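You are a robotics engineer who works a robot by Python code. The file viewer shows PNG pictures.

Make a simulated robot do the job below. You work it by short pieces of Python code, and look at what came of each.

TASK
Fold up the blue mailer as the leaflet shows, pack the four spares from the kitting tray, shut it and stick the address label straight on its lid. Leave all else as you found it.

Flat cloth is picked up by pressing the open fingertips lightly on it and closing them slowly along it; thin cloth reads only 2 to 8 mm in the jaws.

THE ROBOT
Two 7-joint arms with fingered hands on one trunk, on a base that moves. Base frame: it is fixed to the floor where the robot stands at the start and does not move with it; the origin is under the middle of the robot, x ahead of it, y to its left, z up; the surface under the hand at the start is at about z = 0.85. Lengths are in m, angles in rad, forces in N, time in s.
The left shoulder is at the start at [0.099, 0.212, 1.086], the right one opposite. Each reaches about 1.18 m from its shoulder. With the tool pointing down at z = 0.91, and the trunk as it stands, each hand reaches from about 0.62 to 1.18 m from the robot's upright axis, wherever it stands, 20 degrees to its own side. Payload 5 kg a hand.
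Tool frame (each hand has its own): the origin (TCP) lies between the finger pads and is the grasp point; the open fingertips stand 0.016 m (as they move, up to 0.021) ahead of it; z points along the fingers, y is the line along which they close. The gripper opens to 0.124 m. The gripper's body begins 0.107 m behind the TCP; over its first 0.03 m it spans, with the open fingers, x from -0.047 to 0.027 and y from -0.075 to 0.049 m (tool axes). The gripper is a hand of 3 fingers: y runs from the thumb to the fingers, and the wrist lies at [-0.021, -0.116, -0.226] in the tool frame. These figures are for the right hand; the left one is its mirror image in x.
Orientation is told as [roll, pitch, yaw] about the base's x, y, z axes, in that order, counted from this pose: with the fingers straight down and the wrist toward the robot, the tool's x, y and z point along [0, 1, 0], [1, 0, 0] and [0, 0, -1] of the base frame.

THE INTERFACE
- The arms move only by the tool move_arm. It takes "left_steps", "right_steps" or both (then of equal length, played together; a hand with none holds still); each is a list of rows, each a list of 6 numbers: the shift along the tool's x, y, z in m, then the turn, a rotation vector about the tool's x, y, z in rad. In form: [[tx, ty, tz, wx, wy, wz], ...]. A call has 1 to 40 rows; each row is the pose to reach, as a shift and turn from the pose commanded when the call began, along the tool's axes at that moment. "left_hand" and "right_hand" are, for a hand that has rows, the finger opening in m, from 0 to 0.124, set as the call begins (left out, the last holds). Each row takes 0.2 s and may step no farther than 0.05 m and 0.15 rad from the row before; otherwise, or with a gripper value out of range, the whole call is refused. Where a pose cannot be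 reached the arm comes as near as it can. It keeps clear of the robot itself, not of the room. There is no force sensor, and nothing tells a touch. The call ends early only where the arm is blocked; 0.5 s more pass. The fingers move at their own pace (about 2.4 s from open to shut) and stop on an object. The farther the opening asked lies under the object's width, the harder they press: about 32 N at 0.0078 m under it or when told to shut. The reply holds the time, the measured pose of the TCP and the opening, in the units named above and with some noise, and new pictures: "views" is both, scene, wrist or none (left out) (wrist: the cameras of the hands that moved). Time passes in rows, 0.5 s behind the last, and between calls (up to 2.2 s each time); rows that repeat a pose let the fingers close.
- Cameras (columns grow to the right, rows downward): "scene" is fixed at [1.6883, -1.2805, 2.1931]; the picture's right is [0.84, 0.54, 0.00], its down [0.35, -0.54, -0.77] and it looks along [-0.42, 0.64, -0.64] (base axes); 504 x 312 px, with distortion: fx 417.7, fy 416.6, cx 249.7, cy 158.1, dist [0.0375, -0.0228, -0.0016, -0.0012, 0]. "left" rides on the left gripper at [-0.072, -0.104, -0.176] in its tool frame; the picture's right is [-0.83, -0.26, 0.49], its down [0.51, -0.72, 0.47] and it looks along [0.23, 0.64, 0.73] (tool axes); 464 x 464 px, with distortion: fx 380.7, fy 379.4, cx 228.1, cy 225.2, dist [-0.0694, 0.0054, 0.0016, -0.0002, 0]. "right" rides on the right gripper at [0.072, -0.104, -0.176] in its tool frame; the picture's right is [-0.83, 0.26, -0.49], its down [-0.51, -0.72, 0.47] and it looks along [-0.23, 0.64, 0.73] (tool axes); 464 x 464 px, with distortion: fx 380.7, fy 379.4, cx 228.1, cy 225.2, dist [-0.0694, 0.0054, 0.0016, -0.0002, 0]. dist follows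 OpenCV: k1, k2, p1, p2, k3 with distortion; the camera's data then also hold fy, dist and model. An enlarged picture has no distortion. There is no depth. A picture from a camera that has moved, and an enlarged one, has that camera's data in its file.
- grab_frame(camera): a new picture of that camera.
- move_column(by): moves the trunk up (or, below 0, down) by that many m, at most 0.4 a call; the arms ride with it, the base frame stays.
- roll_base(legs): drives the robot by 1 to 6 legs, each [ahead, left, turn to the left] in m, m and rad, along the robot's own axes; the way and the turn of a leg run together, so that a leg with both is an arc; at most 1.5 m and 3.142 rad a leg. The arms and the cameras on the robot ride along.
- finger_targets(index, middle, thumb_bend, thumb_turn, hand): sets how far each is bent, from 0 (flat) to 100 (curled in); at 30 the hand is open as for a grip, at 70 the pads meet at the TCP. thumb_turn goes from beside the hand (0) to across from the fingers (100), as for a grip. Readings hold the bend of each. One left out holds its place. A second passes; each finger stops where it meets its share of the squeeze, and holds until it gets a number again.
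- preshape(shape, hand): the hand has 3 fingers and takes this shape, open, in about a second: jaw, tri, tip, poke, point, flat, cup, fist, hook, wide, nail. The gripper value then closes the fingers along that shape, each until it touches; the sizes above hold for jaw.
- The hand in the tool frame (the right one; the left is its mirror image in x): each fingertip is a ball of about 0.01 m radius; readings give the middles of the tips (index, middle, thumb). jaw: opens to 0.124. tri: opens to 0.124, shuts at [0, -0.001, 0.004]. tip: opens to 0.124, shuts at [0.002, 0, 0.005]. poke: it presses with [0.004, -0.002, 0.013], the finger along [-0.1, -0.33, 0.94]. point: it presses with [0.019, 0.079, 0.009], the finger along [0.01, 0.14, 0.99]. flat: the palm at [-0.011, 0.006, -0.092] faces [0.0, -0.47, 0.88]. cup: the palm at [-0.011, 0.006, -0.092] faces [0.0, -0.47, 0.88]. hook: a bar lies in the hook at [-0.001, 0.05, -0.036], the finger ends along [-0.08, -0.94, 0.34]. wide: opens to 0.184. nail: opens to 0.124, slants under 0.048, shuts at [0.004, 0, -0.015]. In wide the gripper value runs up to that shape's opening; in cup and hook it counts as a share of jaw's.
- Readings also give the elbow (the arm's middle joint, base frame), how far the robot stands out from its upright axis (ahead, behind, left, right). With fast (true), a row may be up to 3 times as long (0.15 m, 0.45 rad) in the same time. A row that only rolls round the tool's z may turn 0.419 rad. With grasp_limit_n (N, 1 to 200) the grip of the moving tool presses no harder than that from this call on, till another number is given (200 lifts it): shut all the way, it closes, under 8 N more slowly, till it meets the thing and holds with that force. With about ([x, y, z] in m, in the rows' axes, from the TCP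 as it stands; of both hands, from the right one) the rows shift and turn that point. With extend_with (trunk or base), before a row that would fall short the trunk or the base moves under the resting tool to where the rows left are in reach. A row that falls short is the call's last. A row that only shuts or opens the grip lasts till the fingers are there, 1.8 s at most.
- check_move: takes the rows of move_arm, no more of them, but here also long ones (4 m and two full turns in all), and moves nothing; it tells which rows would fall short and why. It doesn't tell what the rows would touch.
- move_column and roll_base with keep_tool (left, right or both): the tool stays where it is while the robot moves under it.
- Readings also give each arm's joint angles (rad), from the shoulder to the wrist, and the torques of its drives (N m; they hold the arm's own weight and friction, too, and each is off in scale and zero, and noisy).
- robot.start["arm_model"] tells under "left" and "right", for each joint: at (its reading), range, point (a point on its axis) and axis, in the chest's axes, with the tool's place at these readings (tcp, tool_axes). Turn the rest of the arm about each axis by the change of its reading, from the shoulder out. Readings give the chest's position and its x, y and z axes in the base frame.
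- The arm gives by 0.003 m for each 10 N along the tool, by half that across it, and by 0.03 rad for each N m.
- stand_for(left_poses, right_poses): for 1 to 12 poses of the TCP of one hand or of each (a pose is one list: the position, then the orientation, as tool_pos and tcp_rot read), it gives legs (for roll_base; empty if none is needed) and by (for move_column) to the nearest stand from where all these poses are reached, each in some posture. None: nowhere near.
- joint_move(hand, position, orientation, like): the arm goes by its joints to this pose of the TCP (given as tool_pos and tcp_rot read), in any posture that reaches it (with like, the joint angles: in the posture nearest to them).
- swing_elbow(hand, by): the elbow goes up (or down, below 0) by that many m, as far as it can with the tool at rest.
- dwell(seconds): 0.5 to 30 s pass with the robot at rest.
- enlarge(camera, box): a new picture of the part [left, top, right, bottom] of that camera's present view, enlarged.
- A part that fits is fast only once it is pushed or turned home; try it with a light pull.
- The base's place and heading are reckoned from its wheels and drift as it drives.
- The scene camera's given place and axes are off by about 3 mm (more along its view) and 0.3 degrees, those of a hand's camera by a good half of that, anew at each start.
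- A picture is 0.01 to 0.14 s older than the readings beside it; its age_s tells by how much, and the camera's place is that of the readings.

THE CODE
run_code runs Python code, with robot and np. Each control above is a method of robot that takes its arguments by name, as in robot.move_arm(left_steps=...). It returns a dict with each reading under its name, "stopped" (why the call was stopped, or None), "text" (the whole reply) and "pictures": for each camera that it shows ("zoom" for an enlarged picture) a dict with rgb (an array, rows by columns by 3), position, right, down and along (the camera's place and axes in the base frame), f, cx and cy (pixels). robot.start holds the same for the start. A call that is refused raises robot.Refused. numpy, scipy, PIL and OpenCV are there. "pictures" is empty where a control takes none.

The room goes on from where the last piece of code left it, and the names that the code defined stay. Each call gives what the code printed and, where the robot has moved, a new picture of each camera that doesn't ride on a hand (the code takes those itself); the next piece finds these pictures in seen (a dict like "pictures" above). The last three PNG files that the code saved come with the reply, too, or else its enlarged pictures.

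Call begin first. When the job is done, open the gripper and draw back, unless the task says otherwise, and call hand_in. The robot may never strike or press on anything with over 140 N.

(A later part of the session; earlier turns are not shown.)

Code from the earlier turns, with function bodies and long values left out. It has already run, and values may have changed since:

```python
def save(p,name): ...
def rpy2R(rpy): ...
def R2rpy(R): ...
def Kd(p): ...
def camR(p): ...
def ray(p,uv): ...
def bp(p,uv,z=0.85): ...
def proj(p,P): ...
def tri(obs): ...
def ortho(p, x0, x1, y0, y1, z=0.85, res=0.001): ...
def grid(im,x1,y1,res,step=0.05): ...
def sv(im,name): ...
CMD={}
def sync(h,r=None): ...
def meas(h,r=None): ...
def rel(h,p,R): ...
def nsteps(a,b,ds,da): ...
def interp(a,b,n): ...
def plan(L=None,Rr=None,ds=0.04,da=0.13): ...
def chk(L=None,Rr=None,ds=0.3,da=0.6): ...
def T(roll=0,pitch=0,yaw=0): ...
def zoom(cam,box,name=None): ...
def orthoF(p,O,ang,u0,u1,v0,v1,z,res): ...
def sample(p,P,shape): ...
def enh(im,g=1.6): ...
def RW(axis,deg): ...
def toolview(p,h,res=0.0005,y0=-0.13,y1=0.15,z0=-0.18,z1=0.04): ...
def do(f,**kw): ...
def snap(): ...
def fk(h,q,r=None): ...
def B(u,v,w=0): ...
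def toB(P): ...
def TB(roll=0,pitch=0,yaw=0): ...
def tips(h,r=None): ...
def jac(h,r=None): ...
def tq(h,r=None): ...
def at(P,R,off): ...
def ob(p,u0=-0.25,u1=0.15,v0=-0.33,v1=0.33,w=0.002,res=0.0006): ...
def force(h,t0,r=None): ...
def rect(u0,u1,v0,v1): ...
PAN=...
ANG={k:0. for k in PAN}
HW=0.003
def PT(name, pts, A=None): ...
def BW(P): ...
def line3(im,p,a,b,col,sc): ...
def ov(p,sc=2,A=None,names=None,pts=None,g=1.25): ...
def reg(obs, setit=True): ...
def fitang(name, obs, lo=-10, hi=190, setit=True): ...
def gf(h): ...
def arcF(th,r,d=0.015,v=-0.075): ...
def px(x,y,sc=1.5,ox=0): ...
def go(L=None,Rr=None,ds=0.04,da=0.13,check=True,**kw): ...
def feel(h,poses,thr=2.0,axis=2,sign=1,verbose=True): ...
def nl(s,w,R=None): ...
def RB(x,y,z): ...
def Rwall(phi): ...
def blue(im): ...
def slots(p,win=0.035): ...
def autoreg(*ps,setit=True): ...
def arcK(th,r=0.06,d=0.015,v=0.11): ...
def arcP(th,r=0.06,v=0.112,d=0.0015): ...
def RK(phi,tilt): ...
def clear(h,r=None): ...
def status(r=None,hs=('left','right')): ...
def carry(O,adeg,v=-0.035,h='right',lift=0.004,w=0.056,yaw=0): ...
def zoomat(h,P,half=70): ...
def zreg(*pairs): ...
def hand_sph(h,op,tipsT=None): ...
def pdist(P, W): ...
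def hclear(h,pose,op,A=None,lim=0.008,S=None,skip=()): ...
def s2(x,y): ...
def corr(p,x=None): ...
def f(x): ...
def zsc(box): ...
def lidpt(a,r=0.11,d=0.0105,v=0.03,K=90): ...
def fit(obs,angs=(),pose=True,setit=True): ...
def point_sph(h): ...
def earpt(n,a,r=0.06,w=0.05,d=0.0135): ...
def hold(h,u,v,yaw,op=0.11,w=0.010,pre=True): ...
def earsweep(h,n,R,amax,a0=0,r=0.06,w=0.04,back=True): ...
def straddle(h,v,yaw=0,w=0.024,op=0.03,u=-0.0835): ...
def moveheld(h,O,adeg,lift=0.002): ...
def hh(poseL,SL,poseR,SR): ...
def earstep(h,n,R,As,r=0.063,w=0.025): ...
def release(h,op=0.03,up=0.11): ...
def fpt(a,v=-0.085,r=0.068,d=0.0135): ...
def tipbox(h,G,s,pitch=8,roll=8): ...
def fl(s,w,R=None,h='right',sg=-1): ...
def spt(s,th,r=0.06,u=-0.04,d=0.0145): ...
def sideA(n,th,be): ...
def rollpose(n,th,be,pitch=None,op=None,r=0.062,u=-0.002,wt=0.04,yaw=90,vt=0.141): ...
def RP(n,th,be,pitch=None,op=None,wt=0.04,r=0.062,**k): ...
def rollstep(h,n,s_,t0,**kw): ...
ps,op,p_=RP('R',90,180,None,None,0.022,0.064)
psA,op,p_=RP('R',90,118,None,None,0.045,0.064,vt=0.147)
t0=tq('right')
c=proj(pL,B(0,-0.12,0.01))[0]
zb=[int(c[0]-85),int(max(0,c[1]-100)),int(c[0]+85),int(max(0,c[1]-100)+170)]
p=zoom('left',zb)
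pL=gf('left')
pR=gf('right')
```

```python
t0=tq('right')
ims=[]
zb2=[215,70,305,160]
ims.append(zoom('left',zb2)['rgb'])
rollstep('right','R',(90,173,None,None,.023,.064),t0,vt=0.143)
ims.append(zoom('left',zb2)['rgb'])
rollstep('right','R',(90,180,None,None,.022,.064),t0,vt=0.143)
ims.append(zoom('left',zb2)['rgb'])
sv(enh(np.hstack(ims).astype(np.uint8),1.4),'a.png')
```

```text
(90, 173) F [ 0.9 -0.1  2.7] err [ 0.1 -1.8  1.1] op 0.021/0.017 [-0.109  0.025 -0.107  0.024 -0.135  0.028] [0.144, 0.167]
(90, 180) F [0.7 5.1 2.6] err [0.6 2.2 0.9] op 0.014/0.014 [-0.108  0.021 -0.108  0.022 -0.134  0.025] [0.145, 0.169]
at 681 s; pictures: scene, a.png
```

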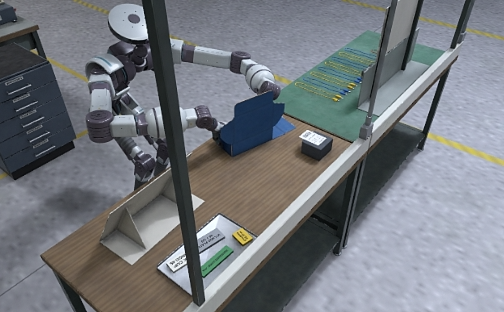

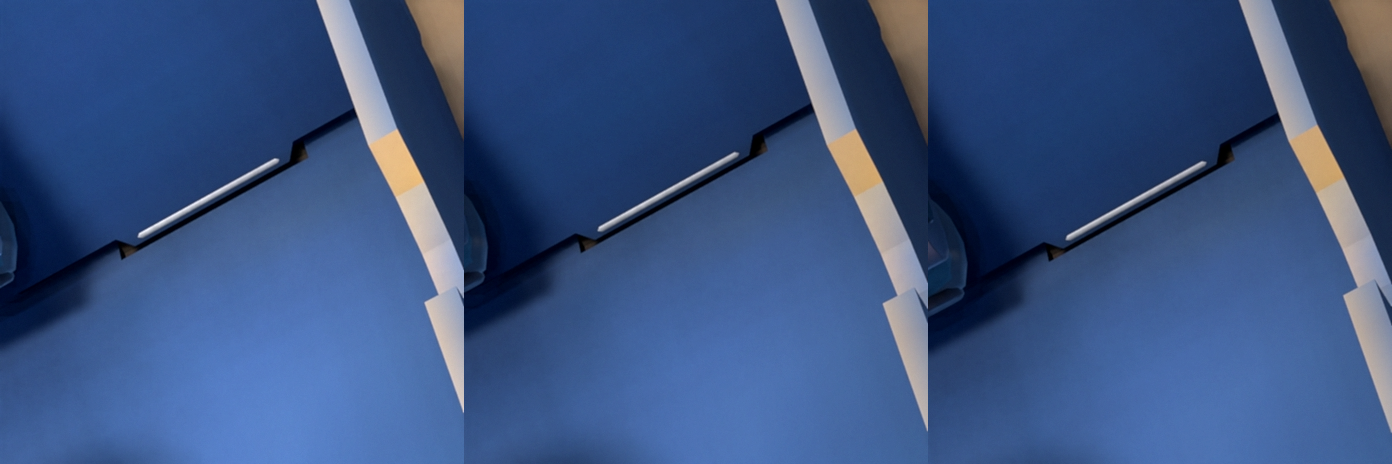

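```python
ims=[zoom('left',zb2)['rgb']]
ps=(B(-0.002,-0.122,0.03),TB(0,0,90))
go(Rr=[ps],rh=0.05,ds=0.004,da=0.03)
print(toB(tips('right')))
ims.append(zoom('left',zb2)['rgb'])
robot.dwell(seconds=2)
ims.append(zoom('left',zb2)['rgb'])
sv(enh(np.hstack(ims).astype(np.uint8),1.4),'a.png')
z=zoom('left',zb,'b.png')
```

```text
right pos [0.6636 0.0495 0.8795] rpy [0.003 0.    1.177] open 0.0196 err [ 0.844  -0.9868 -0.5   ] ang 0.006 q [2.278, 0.829, -1.691, 1.742, 1.833, -0.892, -0.349] elb [0.3418, -0.393, 1.1329]
  clearance (table,stand) [('right', 0.145, 0.167)]
[[-0.0083 -0.104   0.025 ]
 [ 0.0153 -0.1032  0.0247]
 [-0.0009 -0.1375  0.0281]]
at 684 s; pictures: scene, a.png, b.png
```

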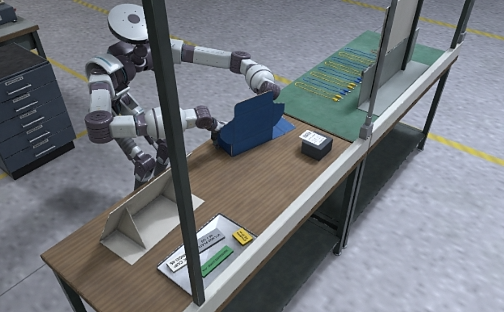

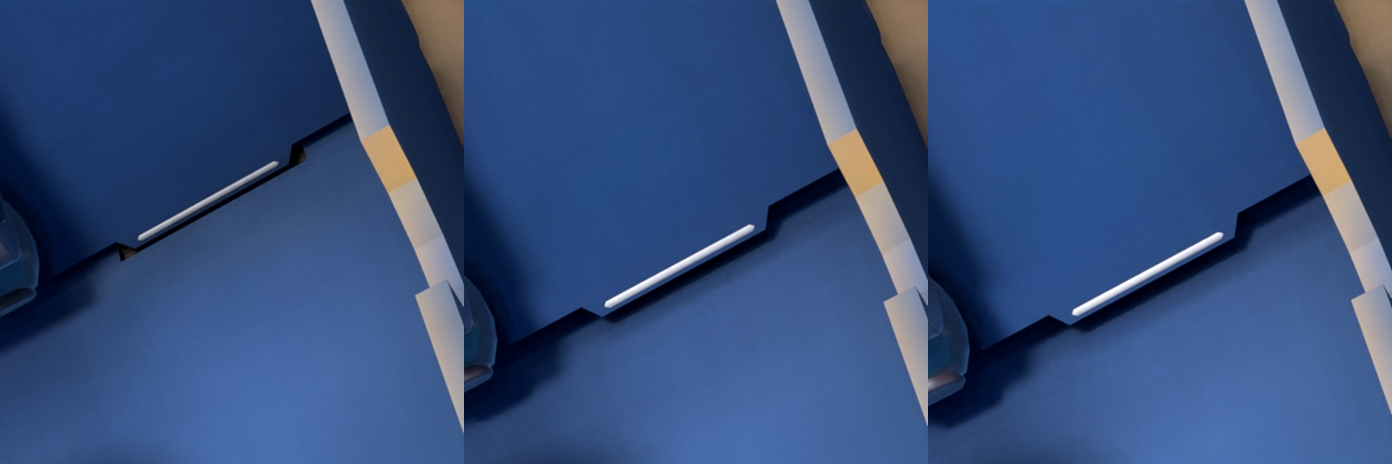

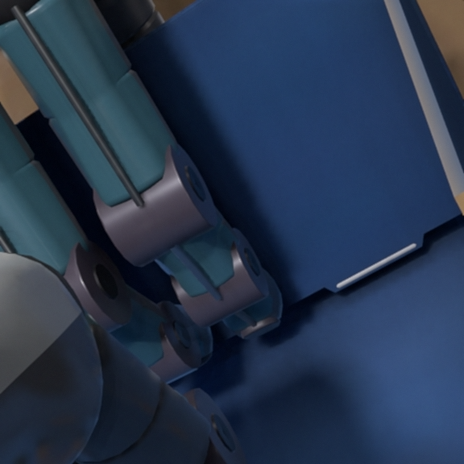

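```python
print(HW)
zs=[100,150,180,230]
ims=[];ims2=[]
def snap():
    ims.append(zoom('left',zb2)['rgb']);ims2.append(zoom('right',zs)['rgb'])
go(Rr=[(B(-0.002,-0.1225,0.036),TB(0,0,90))],ds=0.004,quiet=True)
go(Rr=[(None,None)],rh=0.0,grasp_limit_n=200)
robot.dwell(seconds=1)
go(Rr=[(None,None)]);print(toB(tips('right')))
t0=tq('right');snap()
for w in (0.032,0.027):
    go(Rr=[(B(-0.002,-0.1225,w),None)],ds=0.002);print(toB(tips('right')),(-force('right',t0)).round(1));snap()
sv(enh(np.vstack([np.hstack(ims),np.hstack(ims2)]).astype(np.uint8),1.4),'a.png')
```

```text
0.003
right pos [0.6626 0.0482 0.8838] rpy [0.003 0.002 1.177] open 0.0242 err [ 0.0335 -1.8241 -2.2   ] ang 0.006 q [2.293, 0.833, -1.703, 1.745, 1.841, -0.894, -0.347] elb [0.3374, -0.3921, 1.1346]
  clearance (table,stand) [('right', 0.148, 0.166)]
right pos [0.6624 0.0483 0.8842] rpy [0.003 0.001 1.177] open 0.0162 err [-0.1665 -1.7241 -1.8   ] ang 0.006 q [2.293, 0.834, -1.702, 1.747, 1.843, -0.892, -0.347] elb [0.3416, -0.3936, 1.1329]
  clearance (table,stand) [('right', 0.149, 0.167)]
[[-0.0094 -0.1064  0.0308]
 [ 0.0137 -0.1046  0.0315]
 [-0.0015 -0.1292  0.033 ]]
right pos [0.6624 0.0482 0.8839] rpy [ 0.003 -0.001  1.177] open 0.0162 err [-0.1665 -1.8241  1.9   ] ang 0.006 q [2.29, 0.834, -1.7, 1.747, 1.841, -0.89, -0.349] elb [0.3416, -0.3936, 1.1329]
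  clearance (table,stand) [('right', 0.149, 0.167)]
[[-0.0094 -0.1065  0.0305]
 [ 0.0146 -0.1049  0.0313]
 [-0.0015 -0.1292  0.0327]] [2.3 2.1 4.6]
right pos [0.6624 0.0482 0.8834] rpy [ 0.003 -0.004  1.175] open 0.0161 err [-0.1665 -1.8241  6.4   ] ang 0.009 q [2.286, 0.836, -1.696, 1.745, 1.84, -0.888, -0.349] elb [0.3394, -0.3933, 1.131]
  clearance (table,stand) [('right', 0.149, 0.167)]
[[-0.0093 -0.1065  0.0301]
 [ 0.0132 -0.1041  0.0324]
 [-0.0016 -0.1296  0.0314]] [ 2.  -0.9 12.8]
at 691 s; pictures: scene, a.png
```

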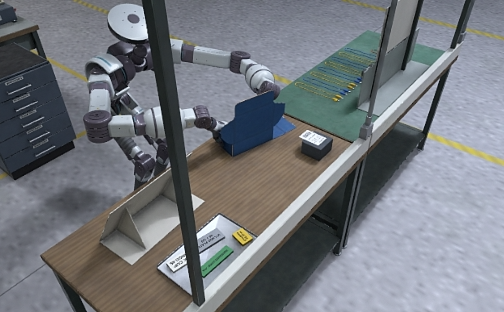

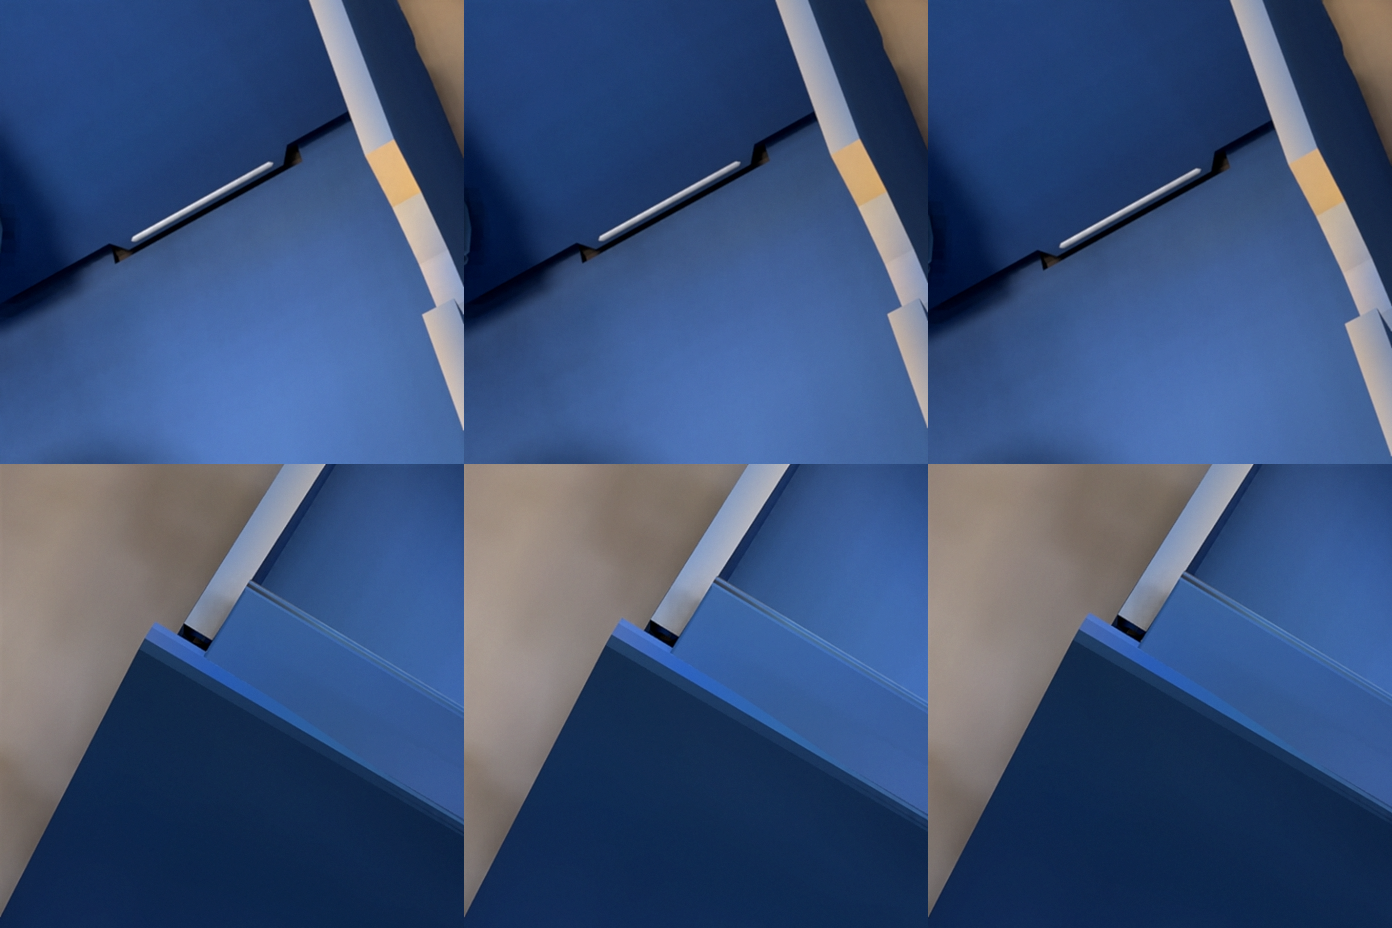

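```python
ims=[];ims2=[]
for op in (0.012,0.018,0.024,0.032):
    go(Rr=[(None,None)],rh=op,quiet=True)
    robot.dwell(seconds=1)
    r=go(Rr=[(None,None)],quiet=True);print(op,r['right_opening'],toB(tips('right'))[:,1:].ravel(),(meas('right')[0]-CMD['right'][0])*1000);snap()
sv(enh(np.vstack([np.hstack(ims),np.hstack(ims2)]).astype(np.uint8),1.4),'a.png')
```

```text
0.012 0.0175 [-0.1054  0.0282 -0.1044  0.0308 -0.1299  0.0296] [ 0.3335 -2.4241  4.8   ]
0.018 0.0181 [-0.1069  0.0213 -0.1061  0.0246 -0.1327  0.0248] [-0.9665 -3.1241 -1.2   ]
0.024 0.0216 [-0.1049  0.0241 -0.1052  0.0274 -0.1342  0.0244] [-0.4665 -2.1241  0.2   ]
0.032 0.0337 [-0.0965  0.022  -0.0967  0.021  -0.1491  0.0223] [-0.1665  0.3759 -0.6   ]
at 702 s; pictures: scene, a.png
```

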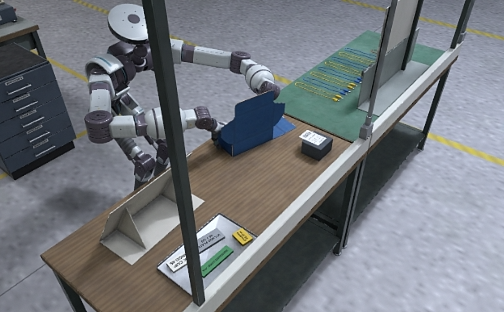

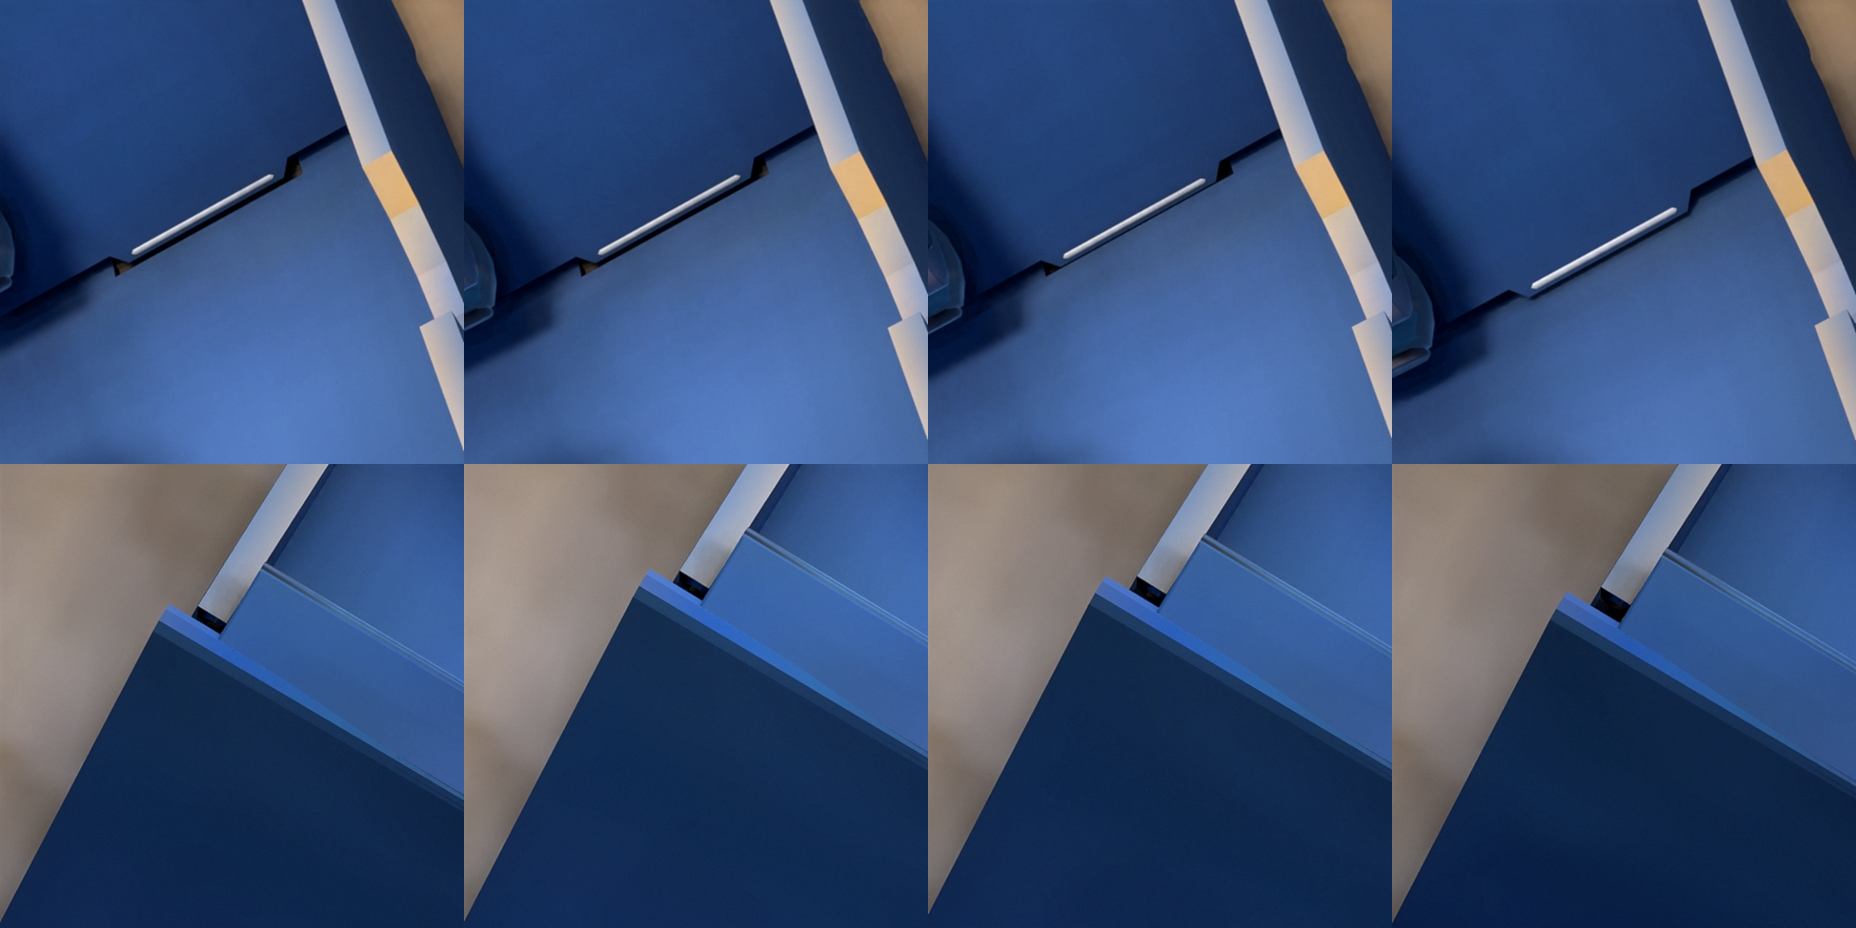

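```python
go(Rr=[(B(0.018,-0.1215,0.028),TB(0,0,90))],ds=0.007,quiet=True)
go(Rr=[(None,None)],rh=0.019,quiet=True)
robot.dwell(seconds=1.5)
r=go(Rr=[(None,None)]);print(toB(tips('right')))
ims=[];ims2=[];snap()
go(L=[(CMD['left'][0]+[0,0,0.02],None)],ds=0.01,quiet=True)
snap()
go(L=[(B(-0.04,0.02,0.14),TB(0,-10,-80))],ds=0.025,quiet=True)
do(robot.preshape,shape='poke',hand='left')
PK={'left':np.array([-0.004,-0.002,0.013]),'right':np.array([0.004,-0.002,0.013])}
status();print((tips('left')-meas('left')[0])@meas('left')[1])
for ro in (12,-12):
    R=TB(ro,-24,-90);print(ro,toB(B(0,0,0)+R[:,2]))
sv(enh(np.vstack([np.hstack(ims),np.hstack(ims2)]).astype(np.uint8),1.4),'a.png')
pL=gf('left');pR=gf('right')
sv(np.hstack([ov(pL,2,names=[]),ov(pR,2,names=[])]),'b.png')
```

```text
right pos [0.6814 0.0423 0.8779] rpy [0.001 0.001 1.177] open 0.0203 err [-0.0537 -1.0702 -0.1   ] ang 0.005 q [2.267, 0.817, -1.682, 1.688, 1.857, -0.904, -0.398] elb [0.3464, -0.3875, 1.1277]
  clearance (table,stand) [('right', 0.144, 0.154)]
[[ 0.0104 -0.1025  0.0222]
 [ 0.0343 -0.103   0.0233]
 [ 0.0179 -0.1422  0.0244]]
Traceback (most recent call last):
  File "code123", line 9, in <module>
    do(robot.preshape,shape='poke',hand='left')
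    ~~^^^^^^^^^^^^^^^^^^^^^^^^^^^^^^^^^^^^^^^^^
  File "code16", line 16, in do
    r=getattr(robot,f)(**kw);LAST['r']=r
      ~~~~~~~^^^^^^^^^
TypeError: attribute name must be string, not 'function'
at 708 s; pictures: scene, 1056_zoom.png, 1059_zoom.png, 1060_zoom.png
```

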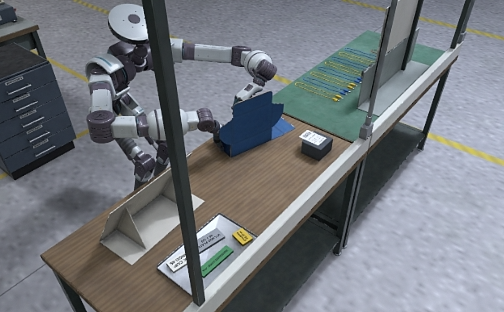

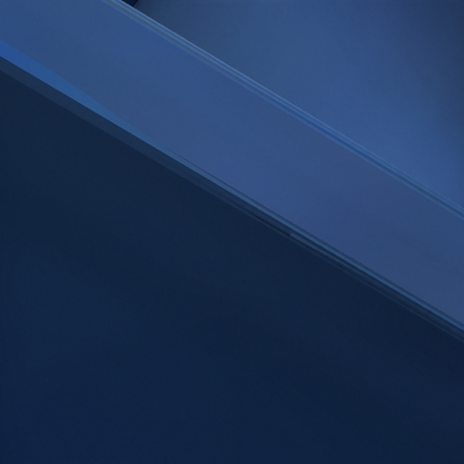

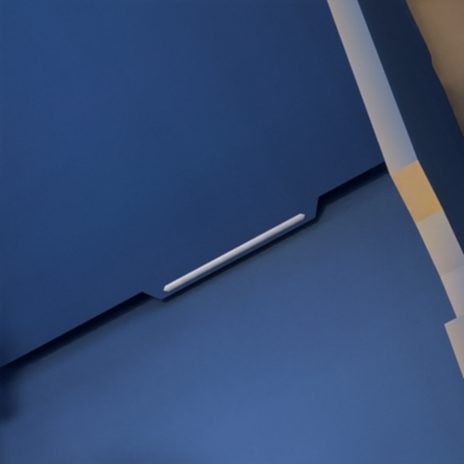

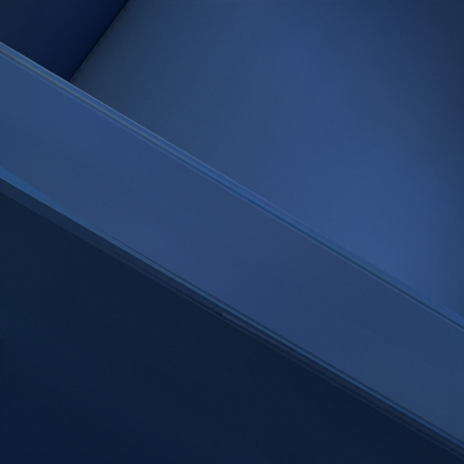

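```python
do('preshape',shape='poke',hand='left')
PK={'left':np.array([-0.004,-0.002,0.013]),'right':np.array([0.004,-0.002,0.013])}
status();print((tips('left')-meas('left')[0])@meas('left')[1])
print(toB(tips('right')))
for ro in (12,-12):
    R=TB(ro,-24,-90);print(ro,toB(B(0,0,0)+R[:,2]))
pL=gf('left');pR=gf('right')
ANG.update(SR=90,pR=88,IR=88)
sv(np.hstack([ov(pL,2,names=['base','F','K','SR','IR']),ov(pR,2,names=['base','F','K','SR','IR'])]),'b.png')
```

```text
left pos [0.6829 0.1966 0.9861] rpy [ 0.    -0.172 -1.785] open 0.0002 err [ 1.4963  0.3042 -3.9   ] ang 0.003 q [2.061, 0.604, -1.176, 1.405, 2.096, -1.414, -0.979] elb [0.4008, 0.6061, 1.0664]
right pos [0.6819 0.0427 0.8759] rpy [0.003 0.001 1.177] open 0.0193 err [ 0.4463 -0.6702 -2.1   ] ang 0.006 q [2.281, 0.815, -1.703, 1.688, 1.869, -0.894, -0.401] elb [0.3489, -0.3843, 1.1293]
  clearance (table,stand) [('left', 0.202, 0.537), ('right', 0.143, 0.152)]
[[-0.004   0.008   0.0064]
 [ 0.0131 -0.0041 -0.0505]
 [-0.0139 -0.0004 -0.0444]]
[[ 0.0112 -0.1025  0.0217]
 [ 0.0351 -0.1027  0.0208]
 [ 0.0187 -0.1432  0.0218]]
12 [ 0.2079 -0.3978 -0.8936]
-12 [-0.2079 -0.3978 -0.8936]
at 710 s; pictures: scene, b.png
```

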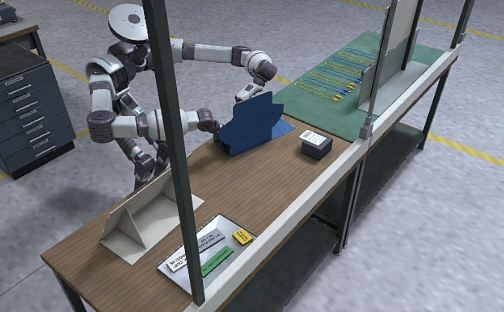

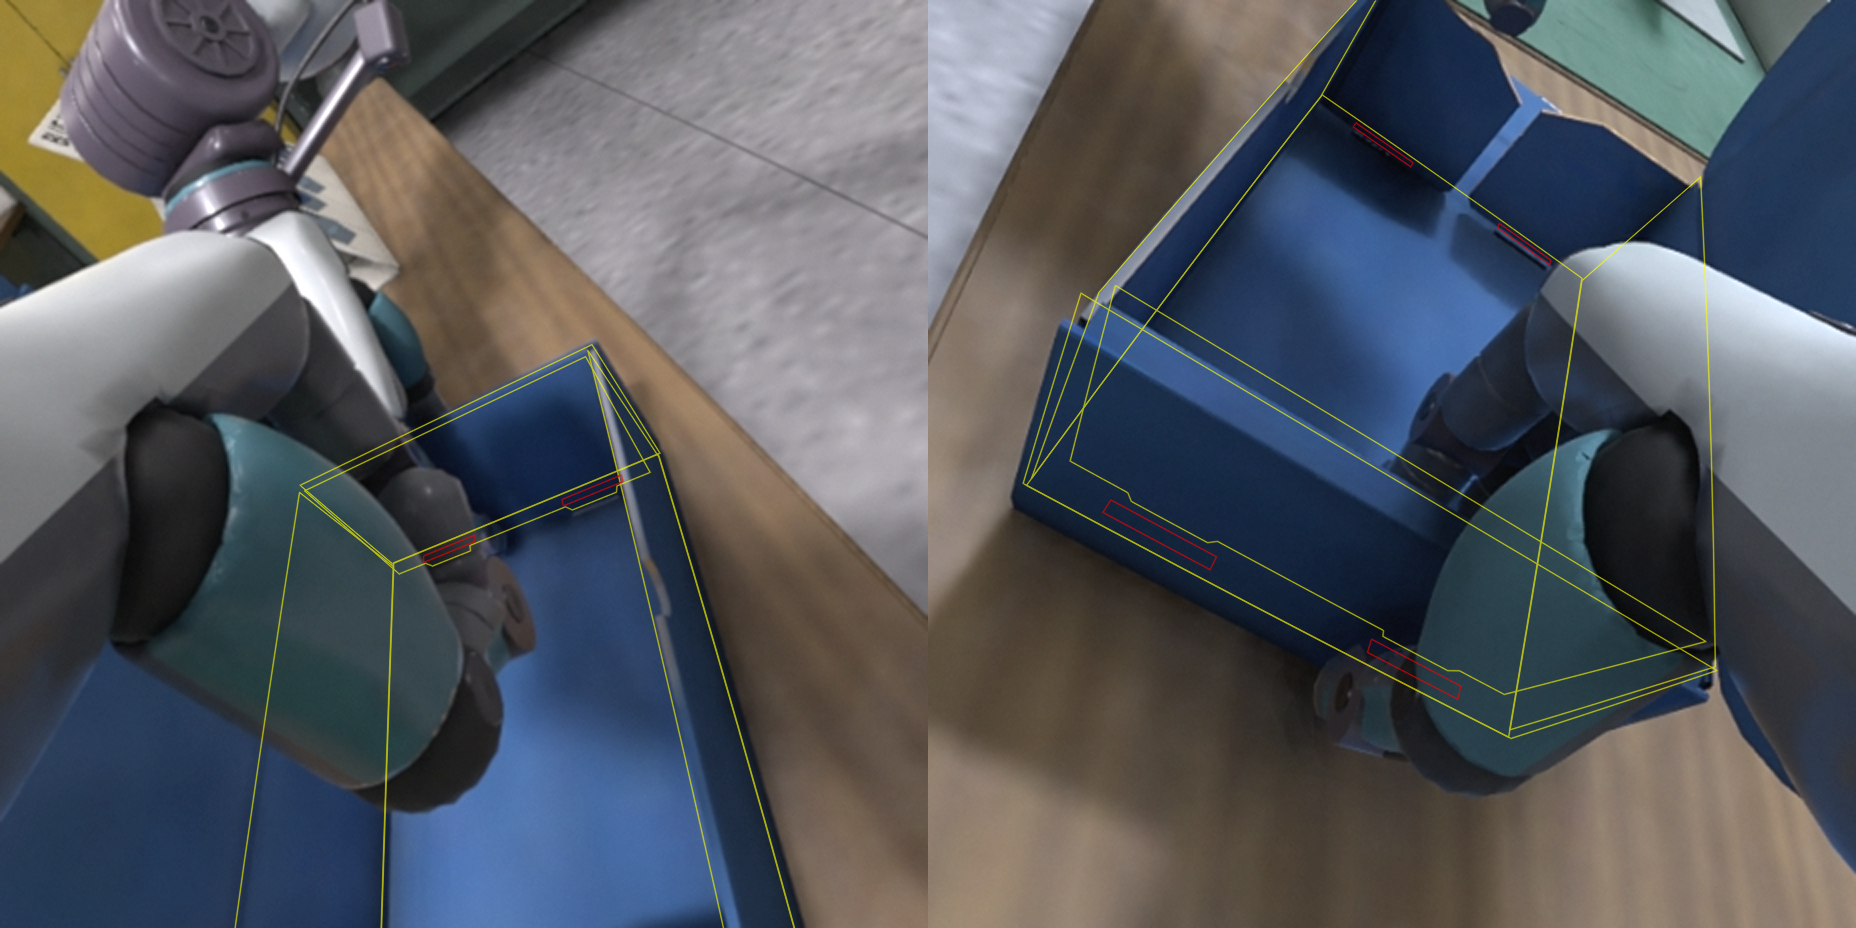

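```python
go(Rr=[(None,None)],rh=0.010,quiet=True)
robot.dwell(seconds=1.5)
KT=np.array([-0.004,0.006,0.006])
Rp=TB(10,-24,-90)
ps=at(B(-0.058,-0.085,0.125),Rp,KT)
go(L=[ps],ds=0.02,da=0.08)
print(toB(tips('left')),toB(tips('right')))
pL=gf('left');pR=gf('right')
sv(np.hstack([ov(pL,2,names=['base','F','SR','IR'],pts=tips('left')[:1]),ov(pR,2,names=['base','F','SR','IR'],pts=tips('left')[:1])]),'b.png')
```

```text
left pos [0.6334 0.1126 0.9774] rpy [ 0.175 -0.412 -1.956] open 0.0002 err [ 2.6689  0.1909 -1.1921] ang 0.008 q [1.915, 0.6, -1.086, 1.574, 2.176, -1.208, -1.121] elb [0.3947, 0.6045, 1.0028]
  clearance (table,stand) [('left', 0.157, 0.493)]
[[-0.056  -0.0789  0.1236]
 [-0.0496 -0.0483  0.1784]
 [-0.0696 -0.0529  0.1702]] [[ 0.0098 -0.1105  0.0219]
 [ 0.0343 -0.1101  0.0225]
 [ 0.018  -0.1394  0.023 ]]
at 715 s; pictures: scene, b.png
```

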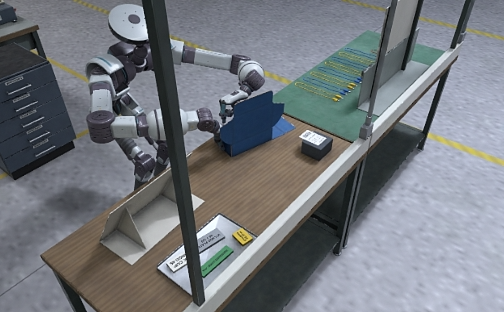

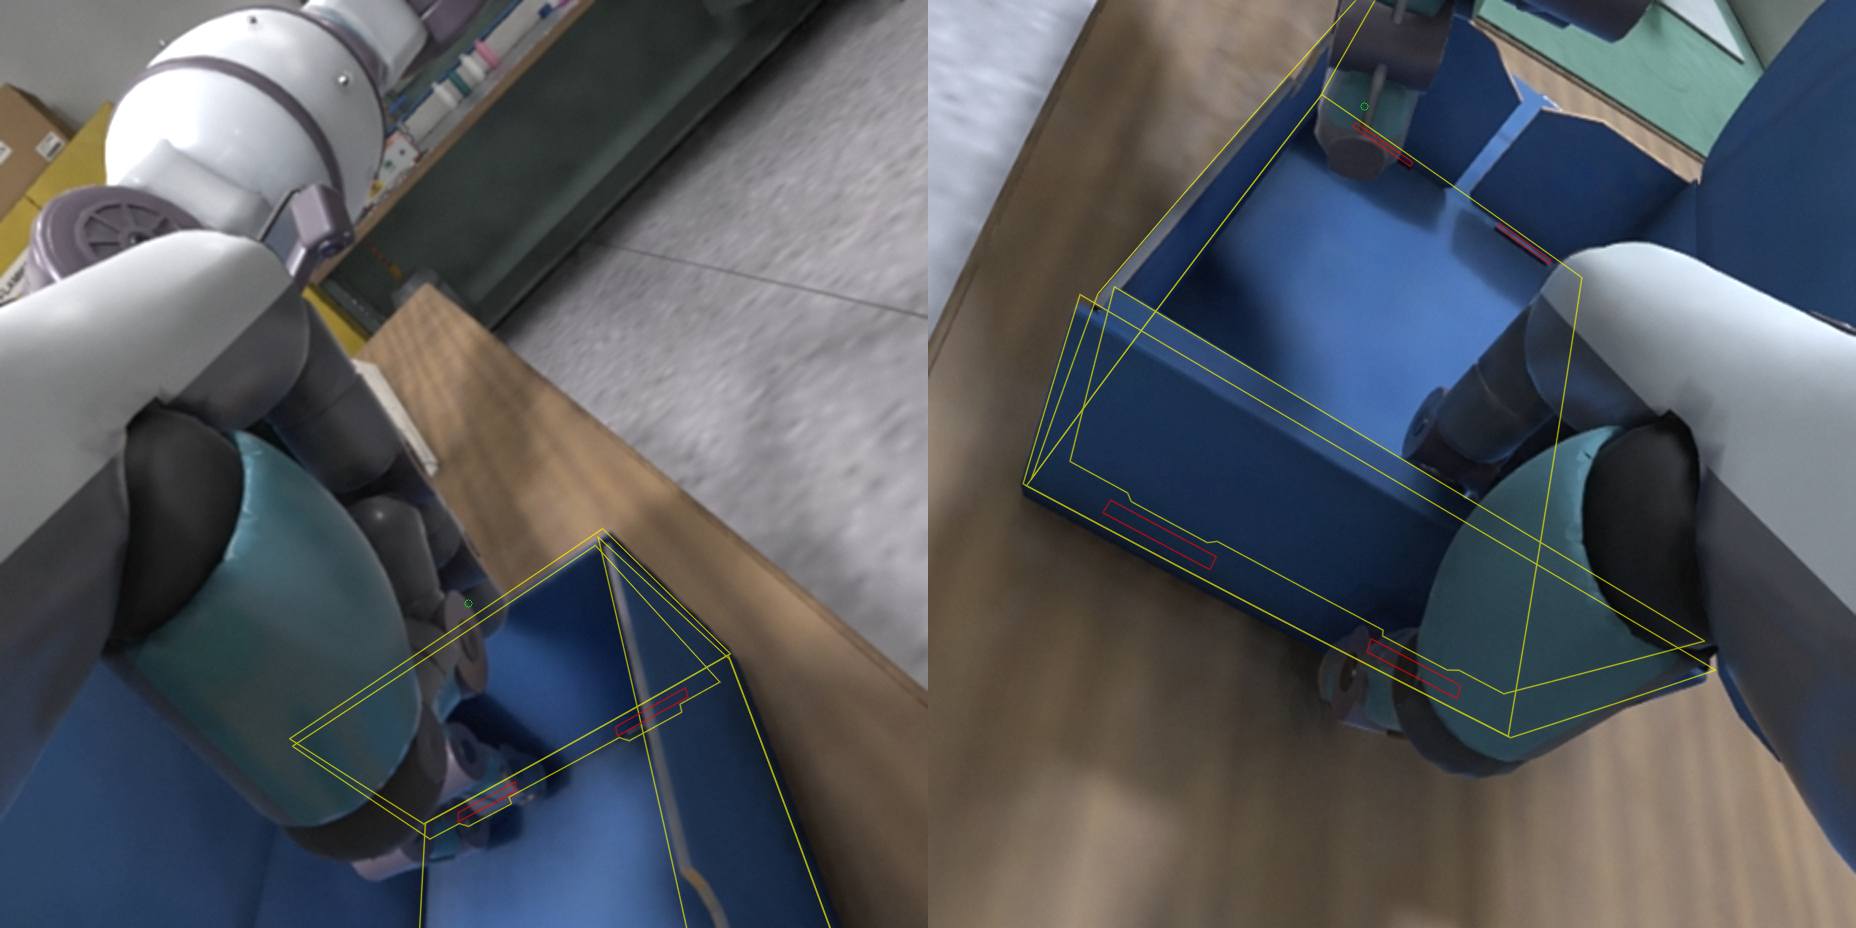

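```python
def zat(h,P,half=40,name=None,p=None):
    p=p or gf(h);uv=proj(p,np.atleast_2d(P))[0]
    c=np.clip(uv,half,463-half)
    return zoom(h,[c[0]-half,c[1]-half,c[0]+half,c[1]+half],name)
go(L=[at(B(-0.058,-0.085,0.125),TB(0,-24,-90),KT)],ds=0.02,da=0.08,quiet=True)
zl=zat('left',B(-0.078,-0.124,0.085),38);zr=zat('right',B(-0.078,-0.124,0.085),38);zt=zat('left',B(-0.04,-0.122,0.003),38)
sv(np.hstack([ov(z,1.3,names=[],g=1.6) for z in (zl,zr,zt)]),'a.png')
```

```text
at 716 s; pictures: scene, a.png
```

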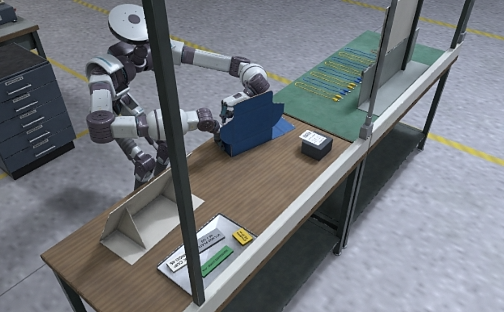

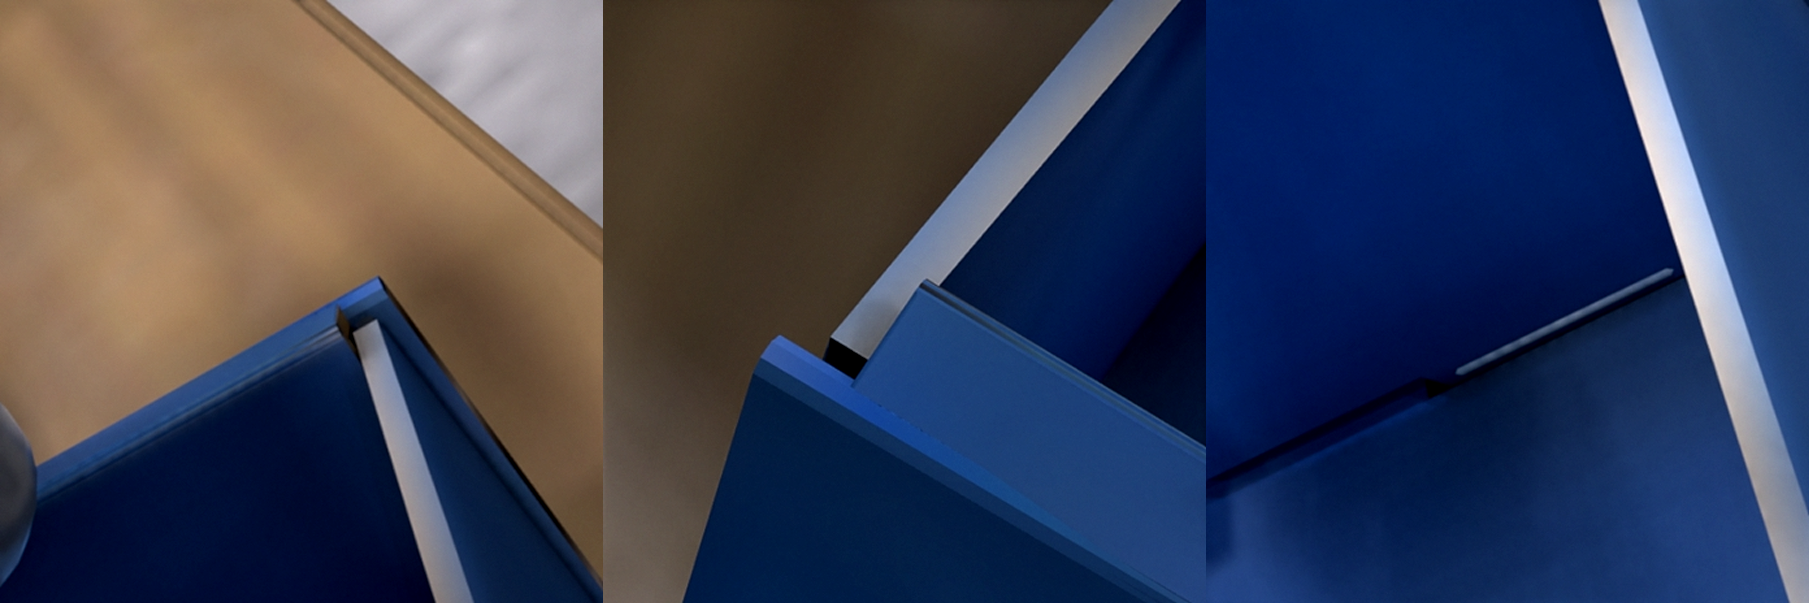

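```python
def t2(pa,a,pb,b,sc=1.3):
    o1,v1=ray(pa,(np.array(a)+.5)/sc-.5);o2,v2=ray(pb,(np.array(b)+.5)/sc-.5)
    s=np.linalg.lstsq(np.c_[v1,-v2],o2-o1,rcond=None)[0];A_,B_=o1+s[0]*v1,o2+s[1]*v2
    return (A_+B_)/2,np.linalg.norm(A_-B_)
for n,a,b in [('Fout',(378,319),(229,337)),('Fin',(355,332),(266,357)),('spine in',(337,310),(322,280)),('outer',(380,278),(172,337))]:
    P,d=t2(zl,a,zr,b);print(n,toB(P),round(d*1000,1))
```

```text
Fout [-0.082  -0.1241  0.0795] 1.7
Fin [-0.0798 -0.124   0.0795] 1.3
spine in [-0.0797 -0.1216  0.0842] 2.4
outer [-0.0838 -0.1272  0.0809] 1.6
at 716 s; pictures: none, as the robot has not moved
```

```python
KT=np.array([-0.004,0.008,0.0064])
Rp=TB(2,-24,-90)
go(L=[at(B(-0.058,-0.1225,0.108),Rp,KT)],ds=0.01,da=0.08)
go(L=[(None,None)],quiet=True)
print(toB(tips('left'))[0])
pL=gf('left');pR=gf('right')
sv(np.hstack([ov(pL,2,names=['base','F','SR','IR'],pts=tips('left')[:1]),ov(pR,2,names=['base','F','SR','IR'],pts=tips('left')[:1])]),'b.png')
```

```text
left pos [0.6191 0.0782 0.959 ] rpy [ 0.038 -0.418 -1.959] open 0.0002 err [ 1.0868 -0.8392 -1.7168] ang 0.003 q [1.922, 0.515, -1.124, 1.508, 2.206, -1.271, -1.07] elb [0.4145, 0.5668, 1.003]
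  clearance (table,stand) [('left', 0.141, 0.447)]
[-0.0567 -0.1156  0.1058]
at 717 s; pictures: scene, b.png
```

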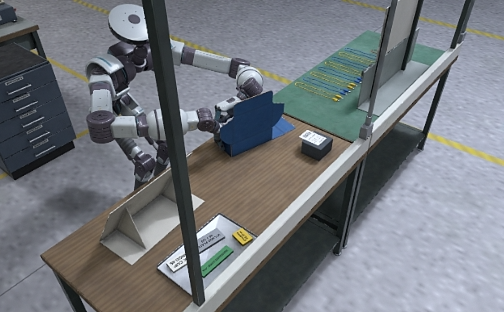

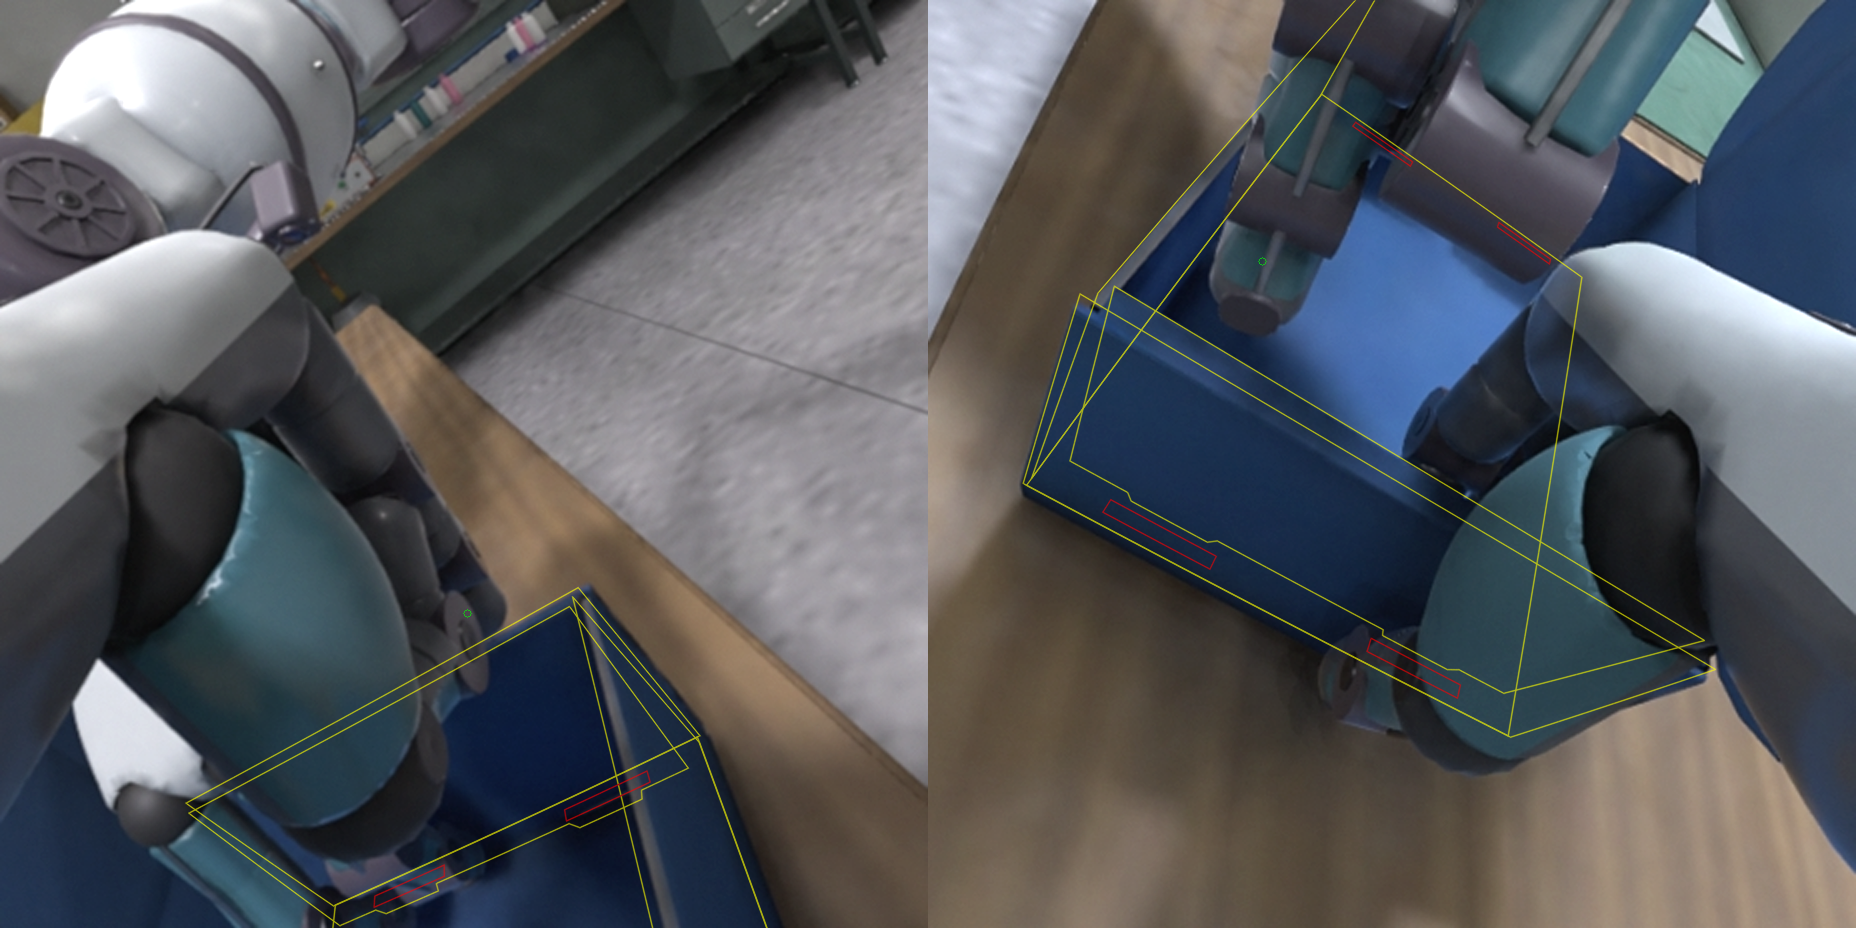

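```python
KT=(tips('left')[0]-meas('left')[0])@meas('left')[1];print(KT)
go(L=[at(B(-0.058,-0.1228,0.102),Rp,KT)],ds=0.005,quiet=True)
tl=tq('left');ims=[];ims2=[]
def snap2():
    ims.append(zat('left',B(-0.04,-0.122,0.003),38)['rgb']);ims2.append(zat('right',B(-0.068,-0.124,0.085),45)['rgb'])
for w in (0.096,0.091,0.086):
    go(L=[at(B(-0.058,-0.1228,w),Rp,KT)],ds=0.003,quiet=True)
    print(w,toB(tips('left'))[0],'F',(-force('left',tl)).round(1),((meas('left')[0]-CMD['left'][0])*1000).round(1));snap2()
sv(enh(np.vstack([np.hstack(ims),np.hstack(ims2)]).astype(np.uint8),1.6),'a.png')
```

```text
[-0.0041  0.0015  0.0041]
0.096 [-0.057  -0.123   0.0949] F [-1.  -0.4  2.7] [ 0.8 -0.5 -1.1]
0.091 [-0.0566 -0.1218  0.0943] F [-0.   1.   9.5] [1.3 1.1 3.6]
0.086 [-0.0555 -0.1243  0.0906] F [-0.2 -0.2 13.9] [ 1.4 -1.6  4.9]
at 720 s; pictures: scene, a.png
```

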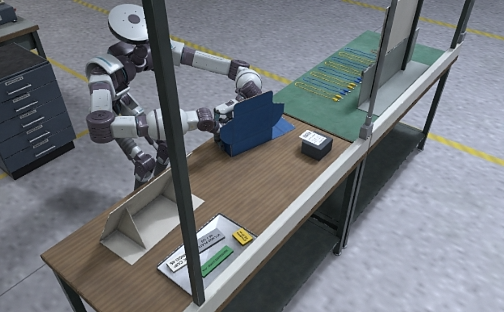

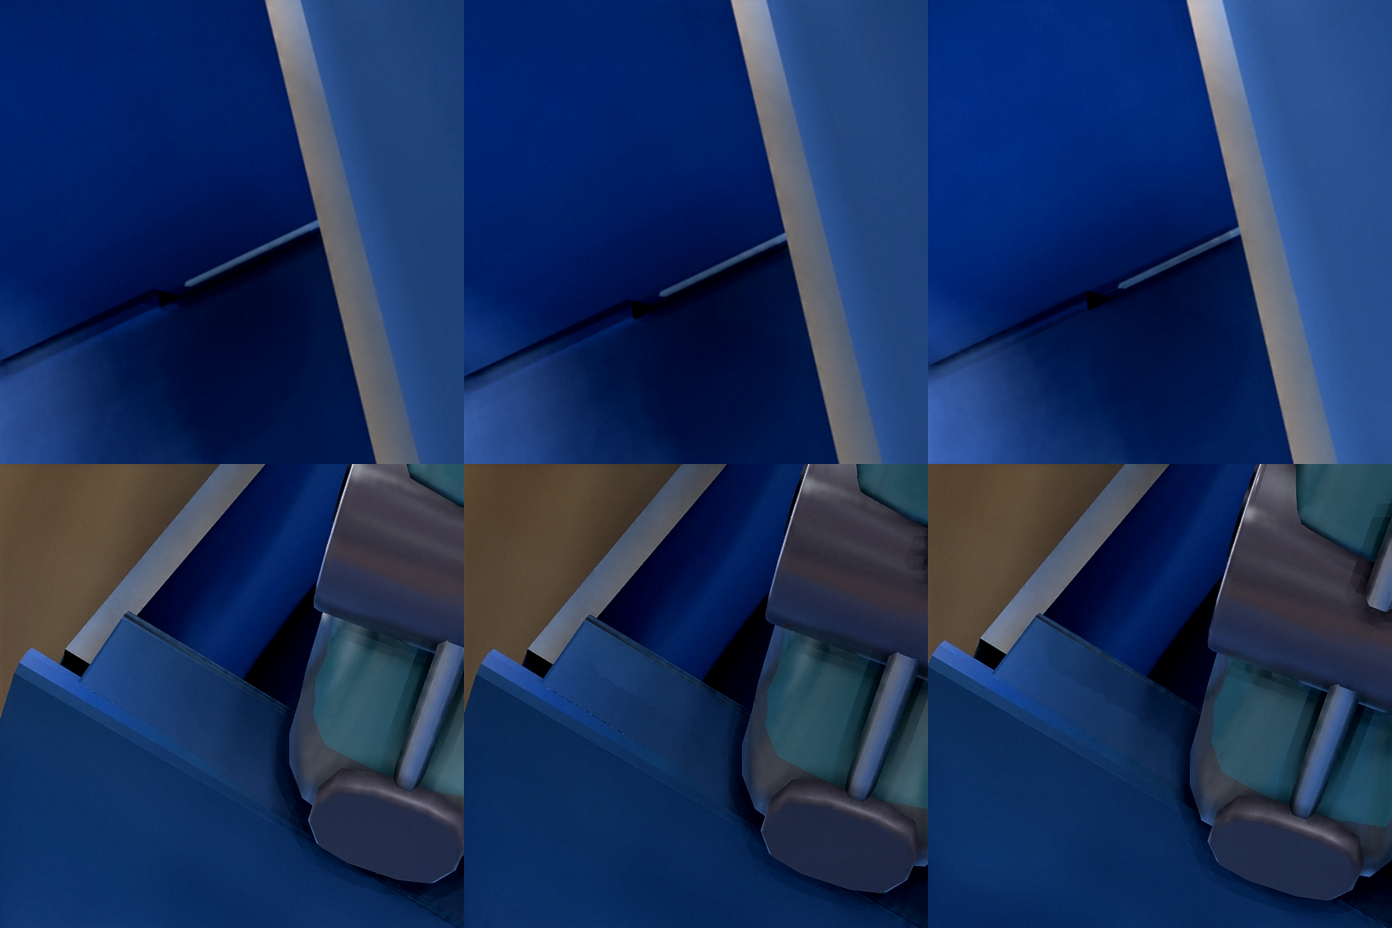

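```python
ims=[];ims2=[]
go(L=[at(B(-0.058,-0.1222,0.081),Rp,KT)],ds=0.003,quiet=True)
print(toB(tips('left'))[0],'F',(-force('left',tl)).round(1),((meas('left')[0]-CMD['left'][0])*1000).round(1));snap2()
go(Rr=[(None,None)],rh=0.045,quiet=True);robot.dwell(seconds=1.5);snap2()
go(L=[at(B(-0.058,-0.1222,0.105),Rp,KT)],ds=0.005,quiet=True);snap2()
robot.dwell(seconds=3);snap2()
sv(enh(np.vstack([np.hstack(ims),np.hstack(ims2)]).astype(np.uint8),1.6),'a.png')
```

```text
[-0.0575 -0.1212  0.0914] F [-0.3  0.6 23. ] [ 1.6  0.4 10.3]
at 730 s; pictures: scene, a.png
```

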